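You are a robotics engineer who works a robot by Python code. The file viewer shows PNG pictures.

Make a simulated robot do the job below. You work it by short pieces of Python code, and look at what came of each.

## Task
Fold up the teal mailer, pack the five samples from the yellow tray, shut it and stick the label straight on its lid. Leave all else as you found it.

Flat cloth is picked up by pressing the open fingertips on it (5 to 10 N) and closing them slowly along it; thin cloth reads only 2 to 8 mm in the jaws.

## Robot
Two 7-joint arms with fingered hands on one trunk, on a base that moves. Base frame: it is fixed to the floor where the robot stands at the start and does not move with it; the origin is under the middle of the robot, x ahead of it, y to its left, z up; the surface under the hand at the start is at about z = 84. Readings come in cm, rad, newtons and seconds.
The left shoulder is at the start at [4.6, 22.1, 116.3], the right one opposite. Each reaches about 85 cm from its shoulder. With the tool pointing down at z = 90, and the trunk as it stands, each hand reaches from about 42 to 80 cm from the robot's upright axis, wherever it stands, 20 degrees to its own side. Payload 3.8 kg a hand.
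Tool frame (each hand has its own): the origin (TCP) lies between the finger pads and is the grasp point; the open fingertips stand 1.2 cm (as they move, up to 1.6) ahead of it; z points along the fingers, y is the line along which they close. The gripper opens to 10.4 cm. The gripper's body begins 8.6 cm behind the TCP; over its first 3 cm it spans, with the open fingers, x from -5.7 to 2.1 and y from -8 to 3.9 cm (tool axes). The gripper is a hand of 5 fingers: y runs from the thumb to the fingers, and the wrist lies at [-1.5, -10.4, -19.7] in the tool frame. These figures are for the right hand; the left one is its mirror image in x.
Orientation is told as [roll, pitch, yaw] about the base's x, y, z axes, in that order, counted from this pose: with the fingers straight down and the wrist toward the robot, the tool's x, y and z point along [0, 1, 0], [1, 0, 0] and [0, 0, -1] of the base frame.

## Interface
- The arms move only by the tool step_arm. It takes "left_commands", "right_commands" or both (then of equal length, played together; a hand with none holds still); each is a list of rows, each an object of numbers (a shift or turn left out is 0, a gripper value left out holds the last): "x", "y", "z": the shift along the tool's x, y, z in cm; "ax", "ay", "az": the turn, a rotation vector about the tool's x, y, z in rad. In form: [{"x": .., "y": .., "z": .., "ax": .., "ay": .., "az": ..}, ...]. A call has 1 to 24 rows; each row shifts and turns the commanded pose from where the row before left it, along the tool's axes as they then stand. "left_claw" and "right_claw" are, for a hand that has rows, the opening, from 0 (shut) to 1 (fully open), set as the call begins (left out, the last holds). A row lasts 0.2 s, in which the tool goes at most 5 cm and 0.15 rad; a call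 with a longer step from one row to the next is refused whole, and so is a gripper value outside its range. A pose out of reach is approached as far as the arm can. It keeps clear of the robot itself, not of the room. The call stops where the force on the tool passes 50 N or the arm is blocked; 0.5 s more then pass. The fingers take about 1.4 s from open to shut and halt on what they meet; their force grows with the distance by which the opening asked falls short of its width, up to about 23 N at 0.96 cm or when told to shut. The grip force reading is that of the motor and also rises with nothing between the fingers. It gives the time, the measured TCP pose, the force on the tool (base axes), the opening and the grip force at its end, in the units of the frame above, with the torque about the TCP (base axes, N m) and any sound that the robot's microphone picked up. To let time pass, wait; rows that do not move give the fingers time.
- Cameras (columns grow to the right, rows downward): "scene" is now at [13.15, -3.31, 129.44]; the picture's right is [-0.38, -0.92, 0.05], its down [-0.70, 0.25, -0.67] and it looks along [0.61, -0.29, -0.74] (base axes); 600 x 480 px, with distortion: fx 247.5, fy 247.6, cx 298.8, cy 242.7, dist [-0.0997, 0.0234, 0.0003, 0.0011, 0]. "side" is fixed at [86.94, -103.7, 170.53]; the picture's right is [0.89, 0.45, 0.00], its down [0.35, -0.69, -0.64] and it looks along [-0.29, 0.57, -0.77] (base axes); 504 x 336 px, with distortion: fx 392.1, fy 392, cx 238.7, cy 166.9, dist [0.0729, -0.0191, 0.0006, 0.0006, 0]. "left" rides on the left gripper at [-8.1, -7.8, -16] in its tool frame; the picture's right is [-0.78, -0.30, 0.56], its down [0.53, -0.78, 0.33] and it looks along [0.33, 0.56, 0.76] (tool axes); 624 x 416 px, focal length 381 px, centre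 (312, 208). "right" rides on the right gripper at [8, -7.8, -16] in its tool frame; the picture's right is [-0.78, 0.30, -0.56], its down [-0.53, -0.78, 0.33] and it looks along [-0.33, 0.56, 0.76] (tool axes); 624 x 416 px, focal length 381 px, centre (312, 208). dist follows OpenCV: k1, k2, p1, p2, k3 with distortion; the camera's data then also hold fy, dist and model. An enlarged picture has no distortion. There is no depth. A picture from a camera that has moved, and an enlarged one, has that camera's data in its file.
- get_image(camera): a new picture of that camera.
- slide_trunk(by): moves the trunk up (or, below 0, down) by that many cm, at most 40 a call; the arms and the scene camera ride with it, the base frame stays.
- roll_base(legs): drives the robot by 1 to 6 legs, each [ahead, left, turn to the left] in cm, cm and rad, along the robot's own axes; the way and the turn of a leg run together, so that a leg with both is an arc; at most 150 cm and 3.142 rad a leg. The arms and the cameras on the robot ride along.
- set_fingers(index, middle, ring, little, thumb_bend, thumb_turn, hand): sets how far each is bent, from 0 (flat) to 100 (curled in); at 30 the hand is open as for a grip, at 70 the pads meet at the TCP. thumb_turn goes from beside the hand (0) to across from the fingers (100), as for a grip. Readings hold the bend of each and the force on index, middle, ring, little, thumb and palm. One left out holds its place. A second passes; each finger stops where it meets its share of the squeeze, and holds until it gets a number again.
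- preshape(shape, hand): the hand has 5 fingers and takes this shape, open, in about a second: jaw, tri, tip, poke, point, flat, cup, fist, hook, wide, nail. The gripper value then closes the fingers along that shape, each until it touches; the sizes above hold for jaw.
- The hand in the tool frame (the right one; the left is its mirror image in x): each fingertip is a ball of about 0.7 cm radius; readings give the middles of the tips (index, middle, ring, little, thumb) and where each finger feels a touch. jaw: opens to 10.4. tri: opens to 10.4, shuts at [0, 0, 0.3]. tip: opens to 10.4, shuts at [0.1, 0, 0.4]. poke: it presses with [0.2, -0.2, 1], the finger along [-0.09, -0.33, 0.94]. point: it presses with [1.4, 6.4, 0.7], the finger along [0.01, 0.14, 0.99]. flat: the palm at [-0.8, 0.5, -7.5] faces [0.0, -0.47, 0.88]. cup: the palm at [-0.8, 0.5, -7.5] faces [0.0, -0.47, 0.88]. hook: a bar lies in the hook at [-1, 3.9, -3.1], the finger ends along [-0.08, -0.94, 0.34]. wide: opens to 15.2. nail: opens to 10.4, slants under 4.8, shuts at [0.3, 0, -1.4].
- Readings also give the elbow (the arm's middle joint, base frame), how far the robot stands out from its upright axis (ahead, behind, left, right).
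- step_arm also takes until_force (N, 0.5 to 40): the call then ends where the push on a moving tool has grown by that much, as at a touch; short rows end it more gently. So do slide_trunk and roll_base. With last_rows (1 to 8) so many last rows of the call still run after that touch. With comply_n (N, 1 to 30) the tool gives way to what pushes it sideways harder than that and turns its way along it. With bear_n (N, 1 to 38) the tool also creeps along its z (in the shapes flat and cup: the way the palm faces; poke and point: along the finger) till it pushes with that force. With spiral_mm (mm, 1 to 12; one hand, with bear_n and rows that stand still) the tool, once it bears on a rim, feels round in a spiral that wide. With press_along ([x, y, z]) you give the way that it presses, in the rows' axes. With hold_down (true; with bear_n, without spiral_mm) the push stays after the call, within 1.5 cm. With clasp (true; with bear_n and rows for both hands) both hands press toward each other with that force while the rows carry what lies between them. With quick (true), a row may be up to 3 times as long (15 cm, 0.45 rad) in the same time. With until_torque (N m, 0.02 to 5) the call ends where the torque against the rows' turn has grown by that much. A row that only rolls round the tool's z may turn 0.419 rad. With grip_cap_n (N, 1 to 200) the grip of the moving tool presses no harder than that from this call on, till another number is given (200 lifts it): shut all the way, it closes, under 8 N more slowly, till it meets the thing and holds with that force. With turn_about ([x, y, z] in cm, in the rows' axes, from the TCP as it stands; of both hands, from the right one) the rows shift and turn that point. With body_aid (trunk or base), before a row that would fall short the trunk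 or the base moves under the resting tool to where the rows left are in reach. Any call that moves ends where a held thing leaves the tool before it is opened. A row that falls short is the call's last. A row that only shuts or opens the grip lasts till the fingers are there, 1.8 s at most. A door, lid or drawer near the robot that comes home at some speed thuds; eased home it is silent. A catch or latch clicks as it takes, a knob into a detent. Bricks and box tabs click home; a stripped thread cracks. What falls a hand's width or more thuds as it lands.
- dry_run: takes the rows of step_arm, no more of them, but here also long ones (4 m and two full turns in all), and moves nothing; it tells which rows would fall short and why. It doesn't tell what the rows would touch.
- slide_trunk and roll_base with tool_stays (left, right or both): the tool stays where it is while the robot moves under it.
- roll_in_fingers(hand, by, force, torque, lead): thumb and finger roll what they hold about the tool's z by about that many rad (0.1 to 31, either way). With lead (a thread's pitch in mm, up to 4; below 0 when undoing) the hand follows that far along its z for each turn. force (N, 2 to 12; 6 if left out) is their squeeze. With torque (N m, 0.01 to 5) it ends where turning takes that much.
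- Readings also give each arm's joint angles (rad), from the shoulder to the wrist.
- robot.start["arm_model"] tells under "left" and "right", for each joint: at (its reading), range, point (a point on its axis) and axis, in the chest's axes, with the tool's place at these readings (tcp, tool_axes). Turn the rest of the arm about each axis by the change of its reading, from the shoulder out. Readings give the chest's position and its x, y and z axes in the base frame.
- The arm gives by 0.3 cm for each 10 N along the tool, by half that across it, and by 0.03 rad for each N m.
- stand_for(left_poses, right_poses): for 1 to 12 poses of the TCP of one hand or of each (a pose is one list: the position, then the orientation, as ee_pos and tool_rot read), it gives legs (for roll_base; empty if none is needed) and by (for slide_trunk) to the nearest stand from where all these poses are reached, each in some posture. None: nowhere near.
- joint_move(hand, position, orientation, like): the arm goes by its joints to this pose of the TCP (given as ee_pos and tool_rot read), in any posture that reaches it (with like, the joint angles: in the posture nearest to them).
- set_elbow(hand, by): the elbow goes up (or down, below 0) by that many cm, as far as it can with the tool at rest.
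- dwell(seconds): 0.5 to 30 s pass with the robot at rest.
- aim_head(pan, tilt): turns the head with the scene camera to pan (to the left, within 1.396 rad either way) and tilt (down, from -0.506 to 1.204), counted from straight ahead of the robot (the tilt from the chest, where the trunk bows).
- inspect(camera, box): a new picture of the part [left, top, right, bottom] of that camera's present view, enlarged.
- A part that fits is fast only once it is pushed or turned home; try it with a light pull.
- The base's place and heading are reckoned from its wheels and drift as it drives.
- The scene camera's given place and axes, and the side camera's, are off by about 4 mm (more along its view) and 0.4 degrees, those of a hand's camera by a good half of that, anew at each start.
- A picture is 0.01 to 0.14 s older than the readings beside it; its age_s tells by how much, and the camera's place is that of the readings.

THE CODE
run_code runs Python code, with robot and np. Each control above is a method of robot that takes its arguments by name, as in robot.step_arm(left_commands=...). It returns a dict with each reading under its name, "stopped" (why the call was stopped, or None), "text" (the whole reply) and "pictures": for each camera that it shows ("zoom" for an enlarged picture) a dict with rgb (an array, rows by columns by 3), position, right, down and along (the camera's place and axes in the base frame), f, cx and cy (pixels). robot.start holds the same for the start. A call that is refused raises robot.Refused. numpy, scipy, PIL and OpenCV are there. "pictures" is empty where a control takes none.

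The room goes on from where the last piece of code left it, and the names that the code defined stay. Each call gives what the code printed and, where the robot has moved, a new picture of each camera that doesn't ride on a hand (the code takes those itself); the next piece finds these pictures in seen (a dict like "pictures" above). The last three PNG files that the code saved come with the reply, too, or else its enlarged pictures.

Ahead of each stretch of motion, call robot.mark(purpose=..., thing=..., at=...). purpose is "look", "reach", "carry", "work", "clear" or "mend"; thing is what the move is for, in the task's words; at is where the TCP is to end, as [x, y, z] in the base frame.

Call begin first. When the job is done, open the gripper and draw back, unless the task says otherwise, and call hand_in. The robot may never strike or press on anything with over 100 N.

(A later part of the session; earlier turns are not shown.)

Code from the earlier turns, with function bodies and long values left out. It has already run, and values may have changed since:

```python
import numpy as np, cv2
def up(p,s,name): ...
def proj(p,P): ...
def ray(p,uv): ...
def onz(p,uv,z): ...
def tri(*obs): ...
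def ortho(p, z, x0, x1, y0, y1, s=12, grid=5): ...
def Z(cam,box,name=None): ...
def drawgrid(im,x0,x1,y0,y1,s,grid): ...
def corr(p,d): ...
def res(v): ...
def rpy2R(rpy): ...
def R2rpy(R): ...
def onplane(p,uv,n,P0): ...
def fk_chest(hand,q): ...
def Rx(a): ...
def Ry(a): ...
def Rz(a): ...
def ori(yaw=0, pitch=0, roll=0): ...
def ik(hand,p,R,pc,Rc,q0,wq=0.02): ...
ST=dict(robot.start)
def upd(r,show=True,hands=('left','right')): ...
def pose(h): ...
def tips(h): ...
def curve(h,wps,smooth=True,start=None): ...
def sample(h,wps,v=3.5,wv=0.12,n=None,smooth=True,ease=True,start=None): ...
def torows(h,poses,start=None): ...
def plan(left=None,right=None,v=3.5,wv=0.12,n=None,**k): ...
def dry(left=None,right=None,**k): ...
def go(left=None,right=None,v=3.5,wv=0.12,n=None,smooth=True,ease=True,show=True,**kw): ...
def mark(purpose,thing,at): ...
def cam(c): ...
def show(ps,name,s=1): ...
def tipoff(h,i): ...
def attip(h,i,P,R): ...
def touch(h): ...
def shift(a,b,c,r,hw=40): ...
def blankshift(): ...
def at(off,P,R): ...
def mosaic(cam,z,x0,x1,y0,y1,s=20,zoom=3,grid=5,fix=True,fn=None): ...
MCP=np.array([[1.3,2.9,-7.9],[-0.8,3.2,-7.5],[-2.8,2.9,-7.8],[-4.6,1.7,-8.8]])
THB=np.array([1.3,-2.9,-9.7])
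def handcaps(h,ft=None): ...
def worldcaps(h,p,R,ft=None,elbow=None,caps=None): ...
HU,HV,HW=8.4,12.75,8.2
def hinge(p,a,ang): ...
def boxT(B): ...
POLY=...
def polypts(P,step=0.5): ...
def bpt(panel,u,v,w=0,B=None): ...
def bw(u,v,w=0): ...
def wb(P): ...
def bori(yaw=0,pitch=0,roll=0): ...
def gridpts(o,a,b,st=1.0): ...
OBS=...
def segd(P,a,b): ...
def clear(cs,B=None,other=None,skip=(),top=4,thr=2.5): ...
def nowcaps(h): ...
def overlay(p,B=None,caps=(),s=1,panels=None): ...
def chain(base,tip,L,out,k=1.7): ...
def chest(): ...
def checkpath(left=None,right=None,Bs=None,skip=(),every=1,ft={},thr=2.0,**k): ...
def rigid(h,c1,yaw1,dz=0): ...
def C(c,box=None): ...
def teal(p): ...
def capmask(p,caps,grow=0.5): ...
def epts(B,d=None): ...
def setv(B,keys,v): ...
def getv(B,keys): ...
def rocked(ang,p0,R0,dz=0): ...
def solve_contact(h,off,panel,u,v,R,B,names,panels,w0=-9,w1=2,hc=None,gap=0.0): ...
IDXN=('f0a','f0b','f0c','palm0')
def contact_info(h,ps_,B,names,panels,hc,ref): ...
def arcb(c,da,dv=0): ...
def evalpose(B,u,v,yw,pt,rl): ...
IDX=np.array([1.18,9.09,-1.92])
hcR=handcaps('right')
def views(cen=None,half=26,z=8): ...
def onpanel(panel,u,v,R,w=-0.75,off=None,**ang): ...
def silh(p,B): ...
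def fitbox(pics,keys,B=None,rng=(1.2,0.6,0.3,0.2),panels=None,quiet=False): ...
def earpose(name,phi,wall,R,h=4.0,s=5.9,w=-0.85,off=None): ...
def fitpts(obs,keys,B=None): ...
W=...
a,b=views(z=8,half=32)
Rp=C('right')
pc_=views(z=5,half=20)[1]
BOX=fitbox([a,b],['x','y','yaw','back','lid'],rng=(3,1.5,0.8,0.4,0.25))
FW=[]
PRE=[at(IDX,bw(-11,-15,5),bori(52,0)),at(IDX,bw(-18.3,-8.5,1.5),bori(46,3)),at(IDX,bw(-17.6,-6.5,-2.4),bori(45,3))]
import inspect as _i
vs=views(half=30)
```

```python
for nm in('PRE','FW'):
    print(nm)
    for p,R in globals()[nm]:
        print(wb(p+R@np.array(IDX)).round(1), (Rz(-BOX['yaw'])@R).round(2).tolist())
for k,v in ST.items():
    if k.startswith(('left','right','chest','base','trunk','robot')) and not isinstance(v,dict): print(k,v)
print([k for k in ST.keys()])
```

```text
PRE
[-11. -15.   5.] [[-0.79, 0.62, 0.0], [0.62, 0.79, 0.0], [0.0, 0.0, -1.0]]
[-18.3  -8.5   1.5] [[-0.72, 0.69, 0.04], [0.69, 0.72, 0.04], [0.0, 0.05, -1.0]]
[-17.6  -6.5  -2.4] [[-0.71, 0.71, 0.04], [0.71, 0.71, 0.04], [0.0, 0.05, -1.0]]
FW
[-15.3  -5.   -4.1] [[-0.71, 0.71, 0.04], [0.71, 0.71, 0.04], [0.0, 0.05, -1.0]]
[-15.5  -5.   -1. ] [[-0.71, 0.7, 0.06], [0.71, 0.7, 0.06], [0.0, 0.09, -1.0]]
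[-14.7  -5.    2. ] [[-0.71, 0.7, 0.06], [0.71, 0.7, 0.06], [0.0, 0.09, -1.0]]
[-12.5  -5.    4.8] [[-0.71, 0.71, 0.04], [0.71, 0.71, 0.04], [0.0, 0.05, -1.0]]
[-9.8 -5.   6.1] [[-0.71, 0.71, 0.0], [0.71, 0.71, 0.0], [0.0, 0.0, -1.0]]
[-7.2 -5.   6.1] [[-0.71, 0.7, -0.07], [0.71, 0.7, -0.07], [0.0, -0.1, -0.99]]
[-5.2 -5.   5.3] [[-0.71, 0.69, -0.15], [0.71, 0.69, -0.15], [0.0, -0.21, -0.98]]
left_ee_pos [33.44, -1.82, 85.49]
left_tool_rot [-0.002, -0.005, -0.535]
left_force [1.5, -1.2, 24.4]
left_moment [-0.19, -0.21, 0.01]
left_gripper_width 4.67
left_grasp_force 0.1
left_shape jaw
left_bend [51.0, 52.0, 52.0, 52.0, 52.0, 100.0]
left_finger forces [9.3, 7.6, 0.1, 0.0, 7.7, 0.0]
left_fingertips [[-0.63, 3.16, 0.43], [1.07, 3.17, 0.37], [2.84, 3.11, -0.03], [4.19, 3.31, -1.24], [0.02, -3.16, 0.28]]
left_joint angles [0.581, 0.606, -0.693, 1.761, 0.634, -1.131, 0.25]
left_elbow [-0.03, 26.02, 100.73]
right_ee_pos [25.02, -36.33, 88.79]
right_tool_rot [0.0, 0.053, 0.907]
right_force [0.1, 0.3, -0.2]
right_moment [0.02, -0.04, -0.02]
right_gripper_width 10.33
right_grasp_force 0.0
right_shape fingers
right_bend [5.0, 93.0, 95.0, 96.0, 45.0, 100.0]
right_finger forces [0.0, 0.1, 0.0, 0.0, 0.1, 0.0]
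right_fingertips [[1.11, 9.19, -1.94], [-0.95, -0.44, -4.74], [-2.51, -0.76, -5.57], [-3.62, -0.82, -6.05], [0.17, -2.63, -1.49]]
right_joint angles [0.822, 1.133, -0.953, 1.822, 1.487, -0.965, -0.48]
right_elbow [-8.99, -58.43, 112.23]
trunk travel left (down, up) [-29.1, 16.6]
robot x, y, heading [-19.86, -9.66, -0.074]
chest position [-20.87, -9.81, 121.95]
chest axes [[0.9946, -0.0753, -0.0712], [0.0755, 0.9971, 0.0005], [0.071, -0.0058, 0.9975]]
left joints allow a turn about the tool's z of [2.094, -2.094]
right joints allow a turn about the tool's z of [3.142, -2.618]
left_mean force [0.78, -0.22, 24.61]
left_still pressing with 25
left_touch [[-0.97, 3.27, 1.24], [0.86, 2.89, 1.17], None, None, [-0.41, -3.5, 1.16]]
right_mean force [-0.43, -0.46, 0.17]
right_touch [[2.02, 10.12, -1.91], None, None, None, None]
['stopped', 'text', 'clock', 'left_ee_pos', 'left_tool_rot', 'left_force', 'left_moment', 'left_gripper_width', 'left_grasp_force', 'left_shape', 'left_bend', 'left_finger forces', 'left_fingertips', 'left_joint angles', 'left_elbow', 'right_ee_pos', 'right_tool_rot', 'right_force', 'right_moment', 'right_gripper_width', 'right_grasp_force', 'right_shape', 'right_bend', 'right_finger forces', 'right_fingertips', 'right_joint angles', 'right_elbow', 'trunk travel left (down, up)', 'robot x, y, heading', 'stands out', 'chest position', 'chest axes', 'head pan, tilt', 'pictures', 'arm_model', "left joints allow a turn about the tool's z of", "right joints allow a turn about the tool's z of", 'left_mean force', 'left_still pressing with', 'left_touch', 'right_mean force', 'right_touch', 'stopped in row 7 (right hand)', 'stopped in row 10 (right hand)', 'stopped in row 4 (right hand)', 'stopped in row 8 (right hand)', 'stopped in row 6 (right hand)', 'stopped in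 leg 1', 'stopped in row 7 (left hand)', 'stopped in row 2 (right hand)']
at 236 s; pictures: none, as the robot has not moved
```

```python
hcR=handcaps('right'); LC=nowcaps('left'); pc,Rc=chest()
print('left vs front128',clear(LC,dict(BOX,front=128),skip=('base','table')))
def evalfw(v,yaw,pitch,roll,th,h=7.0):
    R=bori(yaw,pitch,roll); p,R=onpanel('front',-(HU+h),v,R,w=-0.9,front=th)
    q,e,el,wr=ik('right',p,R,pc,Rc,np.array(ST['right_joint angles']))
    cs=worldcaps('right',p,R,elbow=el,caps=hcR)
    c=clear(cs,dict(BOX,front=th),other=LC,skip=(('f0c','front'),),thr=3,top=2)
    return round(e,2),round(q[3],2),c
for v in(-3,0):
  for yaw,pitch,roll in((45,0,0),(45,12,0),(45,22,0),(30,10,0),(45,10,15),(45,10,-15)):
    print(v,yaw,pitch,roll)
    for th in(0,25,55):
        print('    ',th,evalfw(v,yaw,pitch,roll,th))
```

```text
left vs front128 [(1.0, 'f2b', 'back'), (1.4, 'tha', 'front')]
-3 45 0 0
     0 (np.float64(0.0), np.float64(2.35), [(-0.4, 'f0b', 'front'), (1.0, 'f3a', 'efR')])
     25 (np.float64(0.0), np.float64(2.41), [(-0.9, 'f0b', 'front'), (0.9, 'f3a', 'efR')])
     55 (np.float64(0.0), np.float64(2.43), [(-0.3, 'f0b', 'front'), (1.1, 'f3a', 'efR')])
-3 45 12 0
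     0 (np.float64(0.0), np.float64(2.3), [(-0.7, 'f3a', 'front'), (0.1, 'f3a', 'efR')])
     25 (np.float64(0.0), np.float64(2.38), [(-0.8, 'f0b', 'front'), (0.3, 'f3a', 'efR')])
     55 (np.float64(0.0), np.float64(2.42), [(-0.1, 'f0b', 'front'), (0.8, 'f3a', 'efR')])
-3 45 22 0
     0 (np.float64(0.0), np.float64(2.21), [(-0.8, 'f0b', 'front'), (-0.1, 'f3a', 'efR')])
     25 (np.float64(0.0), np.float64(2.3), [(-0.6, 'f0b', 'front'), (0.3, 'f3a', 'efR')])
     55 (np.float64(0.0), np.float64(2.35), [(0.1, 'f0b', 'front'), (0.9, 'f3a', 'efR')])
-3 30 10 0
     0 (np.float64(0.0), np.float64(2.33), [(-0.6, 'f0b', 'front'), (2.1, 'f3a', 'efR')])
     25 (np.float64(0.0), np.float64(2.41), [(-0.7, 'f0b', 'front'), (2.5, 'f3a', 'efR')])
     55 (np.float64(0.0), np.float64(2.45), [(0.0, 'f0b', 'front')])
-3 45 10 15
     0 (np.float64(0.0), np.float64(2.25), [(-0.9, 'f3a', 'front'), (-0.6, 'f3a', 'efR')])
     25 (np.float64(0.0), np.float64(2.33), [(-0.9, 'f0b', 'front'), (-0.3, 'f3a', 'efR')])
     55 (np.float64(0.0), np.float64(2.36), [(-0.3, 'f0b', 'front'), (0.3, 'f3a', 'efR')])
-3 45 10 -15
     0 (np.float64(0.0), np.float64(2.33), [(-0.6, 'f0b', 'front'), (1.3, 'f3a', 'efR')])
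     25 (np.float64(0.0), np.float64(2.41), [(-0.7, 'f0b', 'front'), (1.3, 'f3a', 'efR')])
     55 (np.float64(0.0), np.float64(2.45), [(0.1, 'f0b', 'front'), (1.6, 'f3a', 'efR')])
0 45 0 0
     0 (np.float64(0.0), np.float64(2.3), [(-0.4, 'f0b', 'front')])
     25 (np.float64(0.0), np.float64(2.36), [(-0.9, 'f0b', 'front')])
     55 (np.float64(0.0), np.float64(2.38), [(-0.3, 'f0b', 'front')])
0 45 12 0
     0 (np.float64(0.0), np.float64(2.26), [(-0.7, 'f3a', 'front'), (2.6, 'f3b', 'efR')])
     25 (np.float64(0.0), np.float64(2.34), [(-0.8, 'f0b', 'front'), (2.8, 'f3a', 'efR')])
     55 (np.float64(0.0), np.float64(2.38), [(-0.1, 'f0b', 'front'), (3.0, 'f3a', 'efR')])
0 45 22 0
     0 (np.float64(0.0), np.float64(2.18), [(-0.8, 'f0b', 'front'), (2.1, 'f3a', 'efR')])
     25 (np.float64(0.0), np.float64(2.27), [(-0.6, 'f0b', 'front'), (2.2, 'f3a', 'efR')])
     55 (np.float64(0.0), np.float64(2.32), [(0.1, 'f0b', 'front'), (2.5, 'f3a', 'efR')])
0 30 10 0
     0 (np.float64(0.0), np.float64(2.27), [(-0.6, 'f0b', 'front')])
     25 (np.float64(0.0), np.float64(2.35), [(-0.7, 'f0b', 'front')])
     55 (np.float64(0.0), np.float64(2.39), [(0.0, 'f0b', 'front')])
0 45 10 15
     0 (np.float64(0.0), np.float64(2.22), [(-0.9, 'f3a', 'front'), (1.9, 'f3a', 'efR')])
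     25 (np.float64(0.0), np.float64(2.3), [(-0.9, 'f0b', 'front'), (1.7, 'palm3', 'efR')])
     55 (np.float64(0.0), np.float64(2.33), [(-0.3, 'f0b', 'front'), (1.9, 'f3a', 'efR')])
0 45 10 -15
     0 (np.float64(0.0), np.float64(2.29), [(-0.6, 'f0b', 'front')])
     25 (np.float64(0.0), np.float64(2.36), [(-0.7, 'f0b', 'front')])
     55 (np.float64(0.0), np.float64(2.4), [(0.1, 'f0b', 'front')])
at 236 s; pictures: none, as the robot has not moved
```

```python
def mkfw(v,yaw,p0,roll=0):
    PRE=[at(IDX,bw(-10,-13,6),bori((58+yaw)/2,p0*0.2,roll*0.4)),at(IDX,bw(-18.0,v-5,2.5),bori(yaw,p0*0.8,roll)),at(IDX,bw(-18.2,v-2,-1.6),bori(yaw,p0,roll))]
    FW=[]
    for th,h,pt in((-16,6.7,p0),(0,6.7,p0),(25,6.8,p0),(50,6.8,p0*0.7),(75,6.6,p0*0.3),(100,6.5,-4),(120,6.5,-9)):
        FW.append(onpanel('front',-(HU+h),v,bori(yaw,pt,roll),w=-0.9,front=th))
    return PRE,FW
for v,yaw,p0,roll in((0,45,15,-10),(0,45,22,-10),(0,35,12,-5),(1,55,22,-15)):
    PRE,FW=mkfw(v,yaw,p0,roll); print(v,yaw,p0,roll)
    dry(right=PRE+FW[:3],v=4.5)
```

```text
0 45 15 -10
13 rows: right hand would fall short: row 7 (row 7: joint 4 at its end (1 is at the shoulder); short by 3.4 cm and 0.052 rad; another posture of the arm reaches the last pose; with body_aid the robot looks for a place from which the rows are in reach)
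right fingertips at the last pose, as now bent (base frame): [[14.9, -5.4, 86.5], [8.5, -13.2, 87.0], [9.1, -14.7, 88.0], [9.5, -15.6, 88.7], [7.2, -13.7, 83.2]]
0 45 22 -10
13 rows: every row is in reach
right fingertips at the last pose, as now bent (base frame): [[14.9, -5.4, 86.5], [8.7, -13.4, 85.8], [9.2, -14.9, 86.7], [9.6, -15.8, 87.4], [7.8, -13.6, 81.9]]
0 35 12 -5
14 rows: right hand would fall short: row 7, 8 (row 7: joint 4 at its end (1 is at the shoulder); short by 2.7 cm and 0.052 rad; another posture of the arm reaches the last pose; with body_aid the robot looks for a place from which the rows are in reach)
right fingertips at the last pose, as now bent (base frame): [[15.0, -5.4, 86.5], [7.3, -12.0, 87.3], [7.6, -13.6, 88.2], [8.0, -14.6, 88.9], [5.6, -12.1, 83.7]]
1 55 22 -15
13 rows: every row is in reach
right fingertips at the last pose, as now bent (base frame): [[15.0, -4.4, 86.5], [10.3, -13.3, 86.0], [11.0, -14.7, 87.1], [11.5, -15.5, 87.8], [9.7, -13.9, 82.1]]
at 236 s; pictures: scene, side
```

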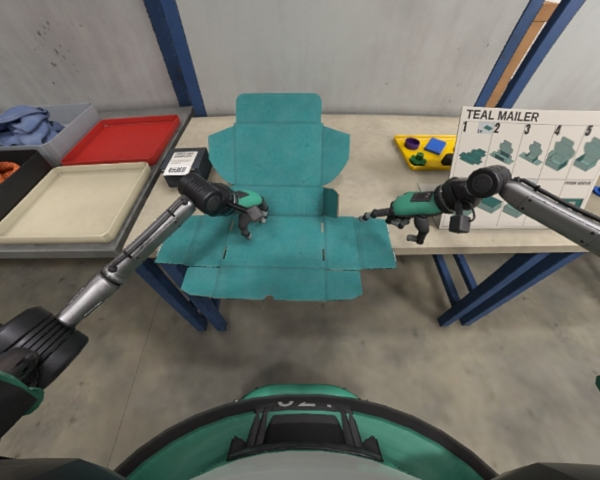

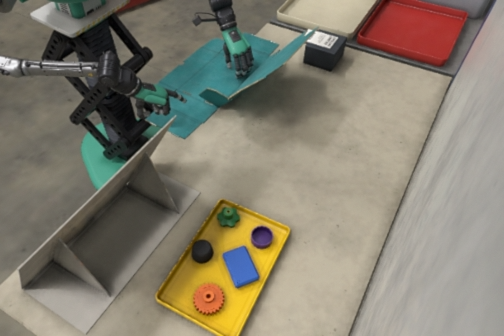

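```python
def mkfw(v,yaw,p0,roll=0):
    PRE=[at(IDX,bw(-8,-15,7),bori((58+yaw)/2,p0*0.2,roll*0.4)),at(IDX,bw(-17.6,v-4.5,3.6),bori(yaw,p0*0.85,roll)),at(IDX,bw(-18.2,v-2,-1.4),bori(yaw,p0,roll))]
    FW=[];TH=[]
    for th,h,pt in((-20,6.9,p0),(0,6.6,p0),(25,6.7,p0),(50,6.7,p0*0.7),(75,6.6,p0*0.3),(100,6.5,-4),(120,6.5,-9)):
        FW.append(onpanel('front',-(HU+h),v,bori(yaw,pt,roll),w=-0.9,front=th)); TH.append(th)
    return PRE,FW,TH
PRE,FW,TH=mkfw(-2,42,22,-14)
dry(right=PRE+FW[:3],v=4.5)
checkpath(right=PRE+FW[:1],v=4.5,thr=1.5)
for (p,R),th in zip(FW,TH):
    q,e,el,wr=ik('right',p,R,pc,Rc,np.array(ST['right_joint angles']))
    print(th,round(e,2),q.round(2),clear(worldcaps('right',p,R,elbow=el,caps=hcR),dict(BOX,front=max(th,0)),other=LC,skip=(('f0c','front'),),thr=2.5))
dry(right=PRE+FW,v=4.9,wv=0.14)
```

```text
13 rows: right hand would fall short: row 6, 7 (row 6: joint 4 at its end (1 is at the shoulder); short by 2.0 cm and 0.035 rad; another posture of the arm reaches the last pose; with body_aid the robot looks for a place from which the rows are in reach)
right fingertips at the last pose, as now bent (base frame): [[14.8, -7.4, 86.5], [8.2, -15.1, 85.9], [8.5, -16.5, 86.9], [8.9, -17.5, 87.7], [7.4, -15.5, 82.0]]
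  row 5 right short 0.7 [-0.26  1.   -0.38  2.51  0.41 -0.84  0.15]
  row 6 right short 1.1 [-0.76 -0.22 -0.14  2.51  0.41 -1.   -1.12]
8 right [(0.8, 'f0c', 'front')]
9 right [(1.2, 'f0c', 'front')]
10 right [(1.2, 'f0b', 'front')]
11 right [(-0.1, 'f3a', 'front'), (0.8, 'f3a', 'efR')]
-20 0.0 [-0.51  0.32 -0.52  2.13 -0.12 -0.43 -0.19] [(-0.1, 'f3a', 'front'), (0.8, 'f3a', 'efR')]
0 0.0 [-0.37  0.55 -0.7   2.21 -0.39 -0.55  0.29] [(-0.8, 'f0b', 'front'), (1.1, 'f3a', 'efR')]
25 0.0 [-0.25  0.67 -0.8   2.31 -0.41 -0.68  0.43] [(-0.5, 'f0b', 'front'), (1.4, 'f3a', 'efR')]
50 0.0 [ 0.17  0.79 -1.08  2.41 -0.24 -1.03  0.58] [(-0.0, 'f0b', 'front'), (1.9, 'f3a', 'efR')]
75 0.0 [ 0.44  0.72 -1.13  2.41  0.04 -1.32  0.55] [(0.5, 'f0b', 'front')]
100 0.0 [ 0.81  0.64 -1.25  2.31  0.38 -1.52  0.63] [(0.9, 'f0b', 'front')]
120 0.0 [ 0.85  0.57 -1.2   2.2   0.48 -1.59  0.57] [(1.2, 'f0b', 'front')]
18 rows: right hand would fall short: row 6, 7, 8 (row 6: joint 4 at its end (1 is at the shoulder); short by 0.3 cm and 0.0 rad; another posture of the arm reaches the last pose; with body_aid the robot looks for a place from which the rows are in reach)
right fingertips at the last pose, as now bent (base frame): [[23.8, -8.2, 90.5], [17.1, -14.3, 95.0], [17.7, -15.5, 96.2], [18.3, -16.2, 97.1], [14.7, -15.6, 92.0]]
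at 236 s; pictures: scene, side
```

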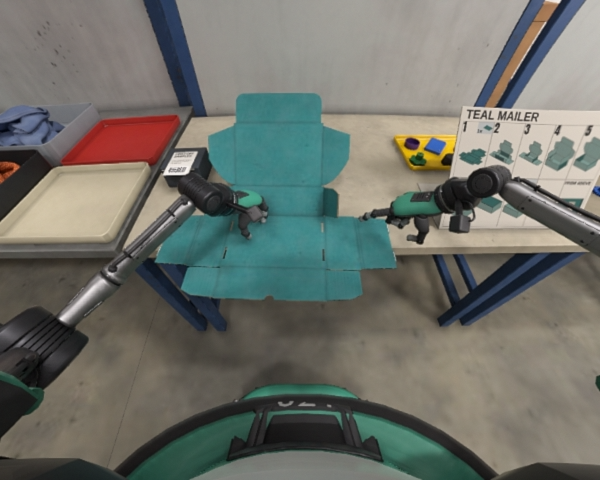

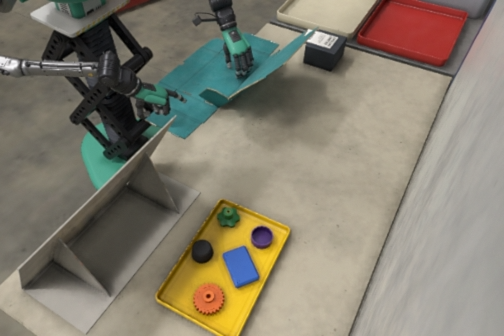

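```python
def mkfw(v,yaw,p0,roll=0):
    PRE=[at(IDX,bw(-7,-11,6),bori(54,p0*0.3,roll*0.3)),at(IDX,bw(-16.8,v-2.5,3.0),bori(yaw+6,p0,roll*0.8)),at(IDX,bw(-18.2,v-0.7,-1.0),bori(yaw+2,p0,roll))]
    FW=[];TH=[]
    for th,h,pt in((-17,7.4,p0),(0,6.7,p0),(25,6.7,p0),(50,6.7,p0*0.7),(75,6.6,p0*0.3),(100,6.5,-4),(120,6.5,-9)):
        FW.append(onpanel('front',-(HU+h),v,bori(yaw,pt,roll),w=-0.9,front=th)); TH.append(th)
    return PRE,FW,TH
PRE,FW,TH=mkfw(2,37,22,-12)
checkpath(right=PRE+FW[:1],v=4.0,thr=1.5)
for (p,R),th in zip(FW,TH):
    q,e,el,wr=ik('right',p,R,pc,Rc,np.array(ST['right_joint angles']))
    print(th,round(e,2),q.round(2),clear(worldcaps('right',p,R,elbow=el,caps=hcR),dict(BOX,front=max(th,0)),other=LC,skip=(('f0c','front'),),thr=2.5))
dry(right=PRE+FW,v=4.0,wv=0.14)
```

```text
9 right [(0.6, 'f0c', 'front')]
10 right [(1.1, 'f0c', 'front')]
11 right [(0.8, 'f0b', 'front')]
-17 0.0 [-0.45  0.27 -0.69  2.08 -0.56 -0.52  0.25] [(0.8, 'f0b', 'front')]
0 0.0 [-0.34  0.4  -0.81  2.15 -0.6  -0.65  0.42] [(-0.8, 'f0b', 'front')]
25 0.0 [-0.13  0.54 -0.99  2.24 -0.59 -0.85  0.59] [(-0.5, 'f0b', 'front')]
50 0.0 [ 0.21  0.59 -1.18  2.33 -0.35 -1.18  0.65] [(0.0, 'f0b', 'front')]
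75 0.0 [ 0.54  0.54 -1.26  2.32 -0.03 -1.46  0.69] [(0.5, 'f0b', 'front')]
100 0.0 [ 0.88  0.47 -1.33  2.21  0.36 -1.61  0.79] [(0.9, 'f0b', 'front'), (3.3, 'palm1', 'other:cam')]
120 0.0 [ 0.95  0.42 -1.3   2.1   0.49 -1.64  0.76] [(1.2, 'f0b', 'front'), (1.9, 'palm0', 'other:cam'), (3.5, 'palm0', 'other:stalk')]
18 rows: every row is in reach
right fingertips at the last pose, as now bent (base frame): [[24.1, -4.2, 90.5], [17.0, -9.9, 95.0], [17.6, -11.2, 96.1], [18.1, -12.0, 97.0], [14.5, -10.9, 92.0]]
at 236 s; pictures: scene, side
```

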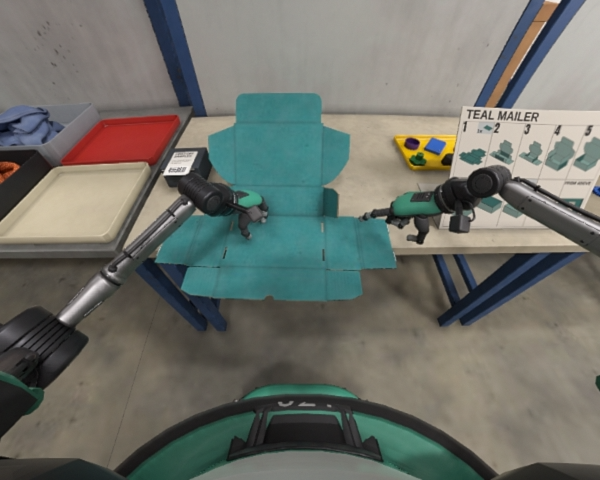

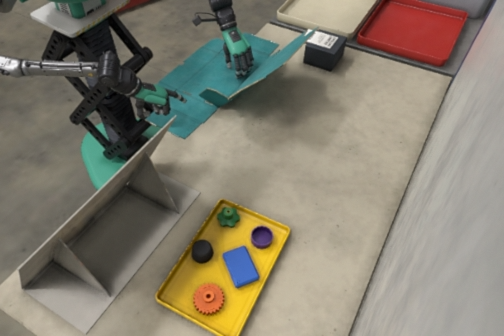

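```python
FW=[onpanel('front',-(HU+h),2,bori(yw,pt,-12),w=-0.9,front=th) for th,h,pt,yw in((-17,7.4,22,37),(0,6.7,22,37),(25,6.7,22,37),(50,6.7,17,38),(75,6.6,12,40),(100,6.5,7,42),(120,6.5,3,44))]
print(clear(worldcaps('right',*FW[-1],caps=hcR),dict(BOX,front=120),other=LC,skip=(('f0c','front'),),thr=3.5))
mark('reach','front wall of the teal mailer',FW[0][0])
r=go(right=PRE+FW[:1],v=4.0)
print(wb(tips('right')[0]).round(2))
vs=views(cen=bw(-10,0,3),half=22)
show([overlay(vs[0]),overlay(vs[1])],'a.png',1.3)
```

```text
[(1.2, 'f0b', 'front'), (3.9, 'palm0', 'other:cam'), (4.5, 'f0c', 'other:tha'), (5.0, 'f0c', 'other:thb')]
t 239.6 stopped: None {'left_still pressing with': 25, 'left_touch': [[-1.06, 3.09, 1.03], [0.92, 2.97, 1.12], None, None, [-0.38, -3.53, 1.2]], "right joints allow a turn about the tool's z of": [0.524, -5.061]}
  right [9.24, -9.49, 76.49] [-12.8 -21.5  36.4] F [-0.1, -0.4, -0.6] w 10.33 ff [0.0, 0.1, 0.0, 0.0, 0.1, 0.0] elb [-21. -46.  96.]
[-15.41   1.94  -2.96]
at 240 s; pictures: scene, side, a.png
```

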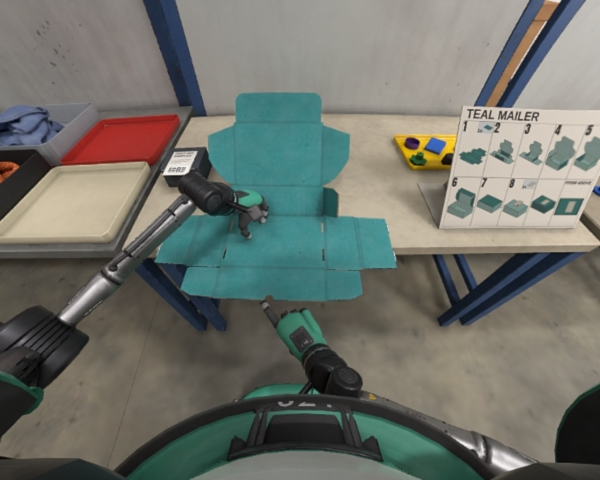

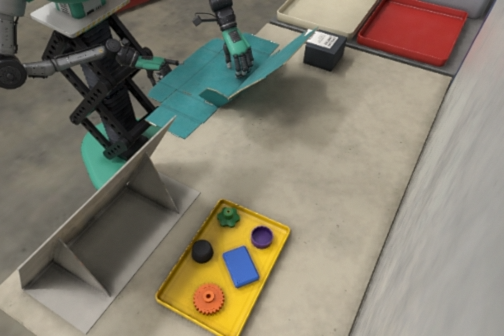

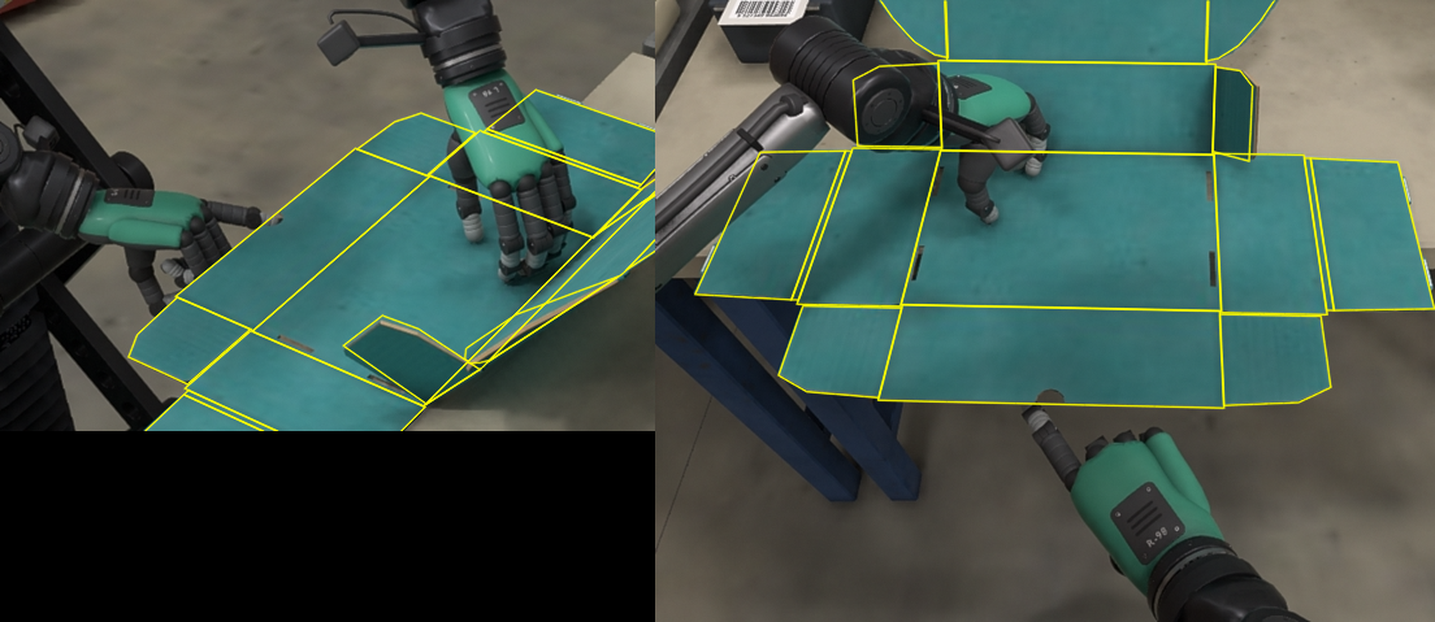

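```python
FW=[onpanel('front',-(HU+h),v,bori(yw,pt,-12),w=-0.9,front=th) for th,h,v,pt,yw in((0,6.5,3.0,22,37),(25,6.6,3.0,22,37),(50,6.7,2.8,17,38),(75,6.6,2.5,12,40),(100,6.5,2.2,7,42),(120,6.5,2.0,3,44))]
mark('work','front wall of the teal mailer',FW[-1][0])
r=go(right=FW,v=2.0)
print(wb(tips('right')[0]).round(2),touch('right'))
vs=views(cen=bw(-6,0,3),half=22)
B=fitbox(vs,['front'],[25]) if False else dict(BOX,front=118)
show([overlay(vs[0],B),overlay(vs[1],B)],'a.png',1.3)
```

```text
t 242.3 stopped: None {'left_still pressing with': 25, 'left_touch': [[-0.95, 3.17, 1.22], [0.88, 2.91, 1.19], None, None, [-0.41, -3.5, 1.24]], 'right_touch': [[0.36, 10.05, -1.97], None, None, None, None], "right joints allow a turn about the tool's z of": [1.571, -2.967]}
  right [18.13, -10.98, 88.56] [-12.5  -3.2  40. ] F [-2.0, 0.5, -0.3] w 10.33 ff [2.4, 0.1, 0.0, 0.0, 0.0, 0.0] elb [ -9. -42.  96.]
  off target right [-0.03  0.32  0.23]
[-5.8   2.21  6.42] {0: ([25.24, -4.0, 90.97], [0.91, 0.24, 0.2])}
at 242 s; pictures: scene, side, a.png
```

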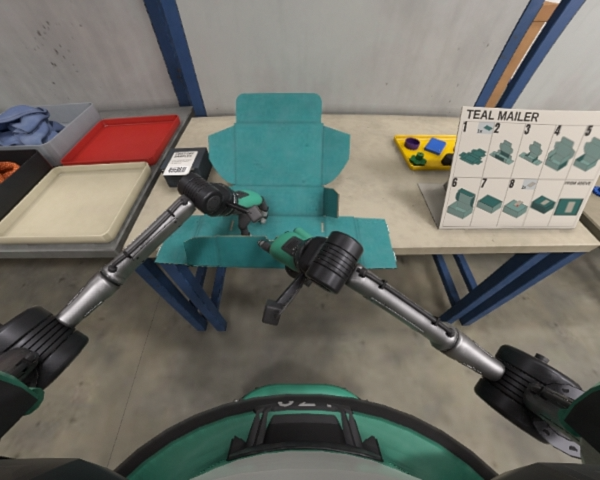

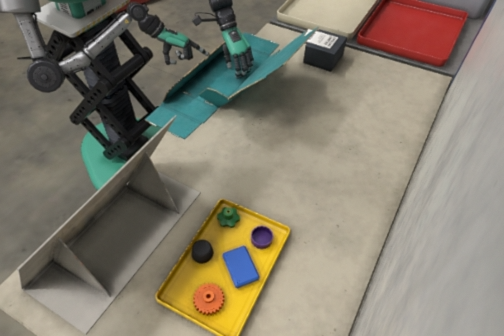

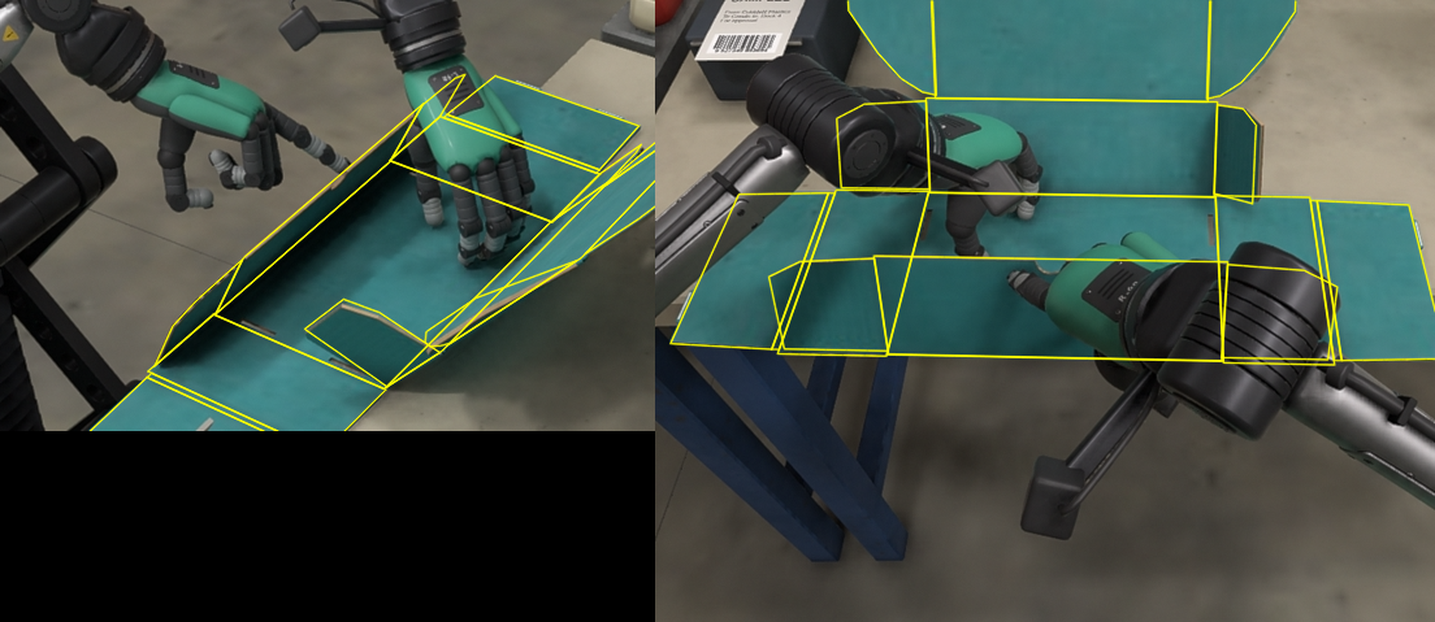

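```python
W=[onpanel('front',-(HU+6.4),2,bori(44,3,-12),w=-0.9,front=136)]
mark('work','front wall of the teal mailer',W[-1][0])
r=go(right=W,n=5,ease=False,until_force=2.5)
t=wb(tips('right')[0]); print(t.round(2),touch('right'))
d=t-[-HU,0,0]; print('angle',np.degrees(np.arctan2(d[2],-d[0]))+np.degrees(np.arcsin(0.9/np.hypot(d[0],d[2]))))
vs=views(cen=bw(-6,0,3),half=22)
B=dict(BOX,front=128)
show([overlay(vs[0],B),overlay(vs[1],B)],'a.png',1.3)
```

```text
t 244.2 stopped: stopped in row 5 (right hand): the force on the tool changed by as much as was asked; the commanded pose now lies on the row's line, as far along as the tool got {'left_still pressing with': 25, 'left_touch': [[-1.01, 3.17, 1.19], [0.94, 2.88, 1.14], None, None, [-0.44, -3.5, 1.24]], 'right_touch': [[1.5, 9.63, -1.53], None, None, None, None], "right joints allow a turn about the tool's z of": [1.571, -2.967], 'stopped in row 5 (right hand)': "the force on the tool changed by as much as was asked; the commanded pose now lies on the row's line, as far along as the tool got"}
  right [19.52, -11.55, 87.4] [-11.9  -3.3  38.4] F [-1.3, -0.9, 1.9] w 10.39 ff [2.4, 0.1, 0.1, 0.0, 0.0, 0.0] elb [ -9. -43.  96.]
[-4.74  2.31  5.12] {0: ([25.89, -4.22, 89.14], [0.49, 0.03, -0.33])}
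angle 133.77764120015013
at 244 s; pictures: scene, side, a.png
```

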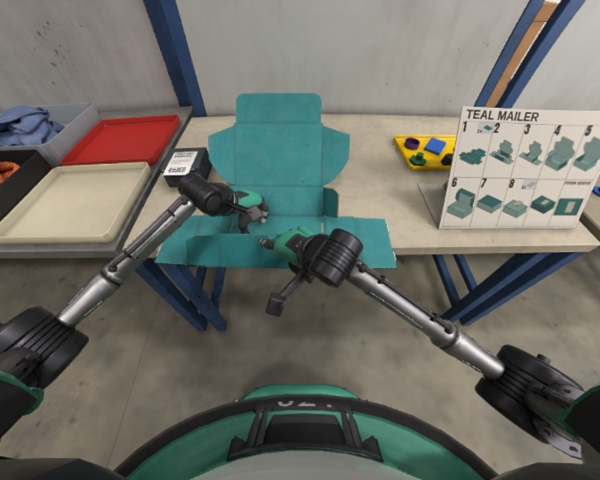

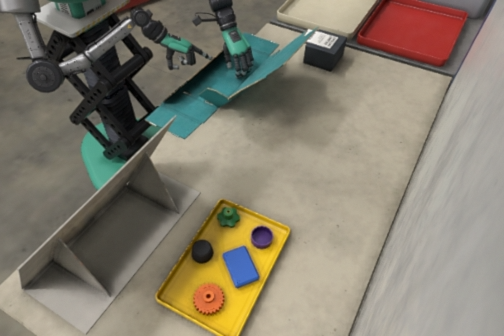

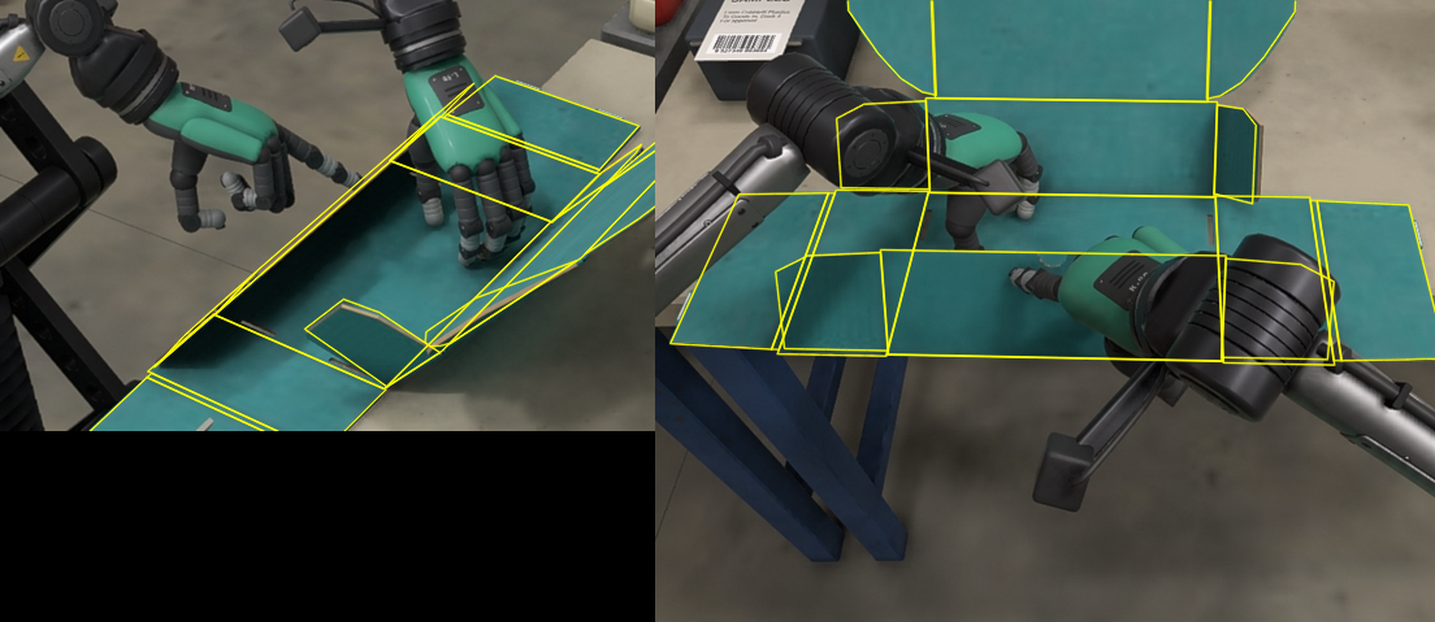

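```python
W=[onpanel('front',-(HU+6.3),2,bori(44,3,-12),w=-0.9,front=147)]
r=go(right=W,n=5,ease=False,until_force=3.5)
def fang():
    t=wb(tips('right')[0]); d=t-[-HU,0,0]; print(t.round(2),touch('right'),'angle',np.degrees(np.arctan2(d[2],-d[0]))+np.degrees(np.arcsin(0.75/np.hypot(d[0],d[2]))))
fang()
vs=views(cen=bw(-6,0,3),half=22)
B=dict(BOX,front=135)
show([overlay(vs[0],B),overlay(vs[1],B)],'a.png',1.3)
```

```text
t 246.0 stopped: stopped in row 5 (right hand): the force on the tool changed by as much as was asked; the commanded pose now lies on the row's line, as far along as the tool got {'left_still pressing with': 25, 'left_touch': [[-0.98, 3.21, 1.19], [0.9, 2.93, 1.16], None, None, [-0.42, -3.46, 1.2]], 'right_touch': [[1.07, 9.74, -1.84], None, None, None, None], "right joints allow a turn about the tool's z of": [1.571, -2.793], 'stopped in row 5 (right hand)': "the force on the tool changed by as much as was asked; the commanded pose now lies on the row's line, as far along as the tool got"}
  right [20.12, -11.25, 86.85] [-11.7  -3.2  39.4] F [-4.5, 2.1, 1.2] w 10.64 ff [3.9, 0.0, 0.0, 0.1, 0.0, 0.1] elb [ -9. -42.  96.]
  off target right [-0.36  0.28  0.41]
[-3.88  2.69  4.94] {0: ([26.67, -4.04, 88.97], [0.38, -0.08, -0.32])} angle 138.8878404135617
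at 246 s; pictures: scene, side, a.png
```

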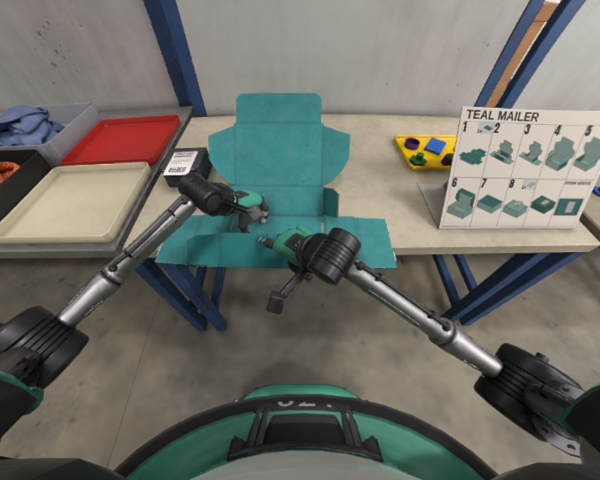

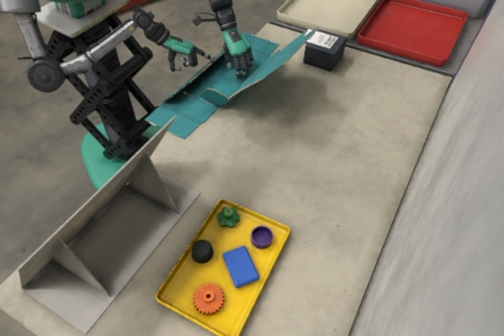

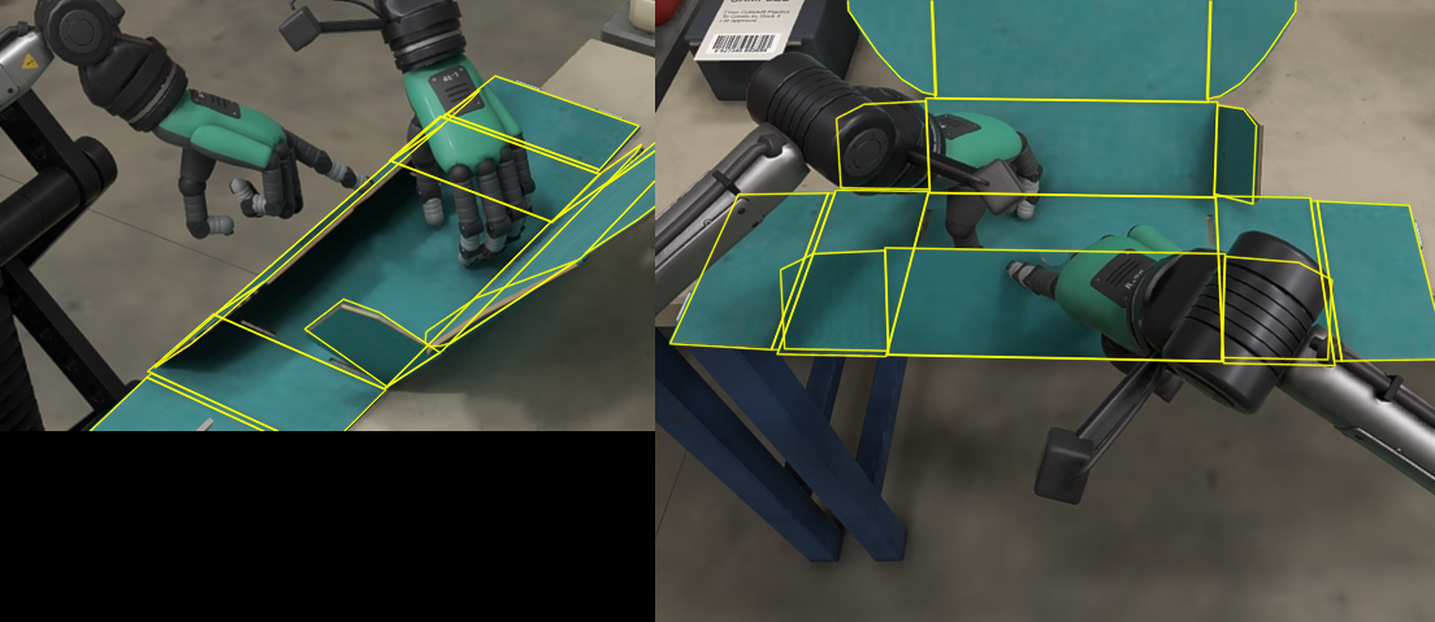

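```python
print(ST['left_finger forces'])
REL=[onpanel('front',-(HU+6.4),1,bori(46,3,-10),w=-0.9,front=108),onpanel('front',-(HU+6.0),-3,bori(52,4,-6),w=-1.0,front=75),onpanel('front',-(HU+5.0),-11,bori(64,6,0),w=-1.6,front=62),earpose('efR',-8,68,bori(72,8,0),h=4.0,w=-1.0)[0]]
checkpath(right=REL,v=3.5,thr=1.5,Bs=lambda t:dict(BOX,front=max(75,137-200*t)))
dry(right=REL,v=3.5)
```

```text
[5.4, 8.6, 0.1, 0.0, 9.7, 0.1]
1 right [(0.8, 'f0c', 'front')]
2 right [(0.4, 'f0c', 'front')]
3 right [(-0.3, 'f3a', 'efR'), (-0.2, 'f3a', 'front')]
4 right [(-0.5, 'f3a', 'efR'), (1.1, 'f0c', 'front')]
5 right [(-0.6, 'f3a', 'efR')]
6 right [(0.9, 'f2a', 'efR')]
8 right [(1.3, 'f0b', 'efR')]
9 rows: every row is in reach
right fingertips at the last pose, as now bent (base frame): [[16.4, -23.9, 87.7], [14.2, -34.1, 89.0], [15.5, -35.1, 89.7], [16.5, -35.7, 90.3], [12.5, -35.2, 85.5]]
at 246 s; pictures: scene, side
```

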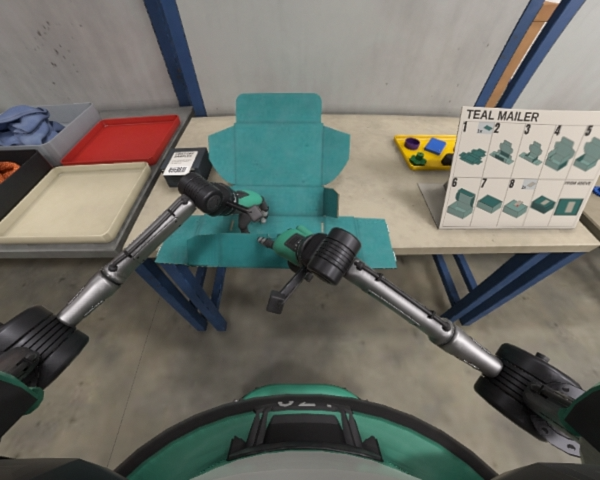

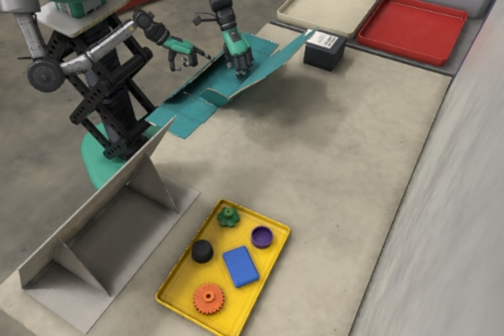

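```python
REL=[onpanel('front',-(HU+6.4),1.5,bori(44,4,-12),w=-0.9,front=108),onpanel('front',-(HU+6.0),-1,bori(44,10,-12),w=-1.0,front=72),onpanel('front',-(HU+4.8),-10,bori(53,16,-8),w=-1.6,front=58),earpose('efR',-8,68,bori(68,12,0),h=4.0,w=-1.0)[0]]
checkpath(right=REL,v=3.3,thr=1.2,Bs=lambda t:dict(BOX,front=max(75,137-220*t)))
r=dry(right=REL,v=3.3)
if 'every row' in r['text']:
    mark('reach','right front ear of the teal mailer',REL[-1][0])
    r=go(right=REL,v=3.3)
    vs=views(cen=bw(-4,-4,3),half=22)
    B=dict(BOX,front=80)
    show([overlay(vs[0],B),overlay(vs[1],B)],'a.png',1.3)
```

```text
1 right [(0.8, 'f0c', 'front')]
2 right [(0.7, 'f0c', 'front')]
3 right [(0.6, 'f0c', 'front')]
10 rows: every row is in reach
right fingertips at the last pose, as now bent (base frame): [[16.5, -24.0, 87.8], [13.5, -34.0, 88.3], [14.7, -35.1, 89.0], [15.6, -35.8, 89.6], [11.8, -34.8, 84.7]]
t 248.6 stopped: None {'left_still pressing with': 25, 'left_touch': [[-0.98, 3.23, 1.23], [0.9, 2.82, 1.21], None, None, [-0.35, -3.55, 1.18]], "right joints allow a turn about the tool's z of": [0.175, -2.967]}
  right [13.46, -32.4, 83.83] [  0.2 -11.2  61. ] F [0.9, -0.4, 0.2] w 10.37 ff [0.1, 0.0, 0.0, 0.0, 0.0, 0.1] elb [-17. -61. 116.]
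  off target right [-0.18 -0.23  0.22]
at 249 s; pictures: scene, side, a.png
```

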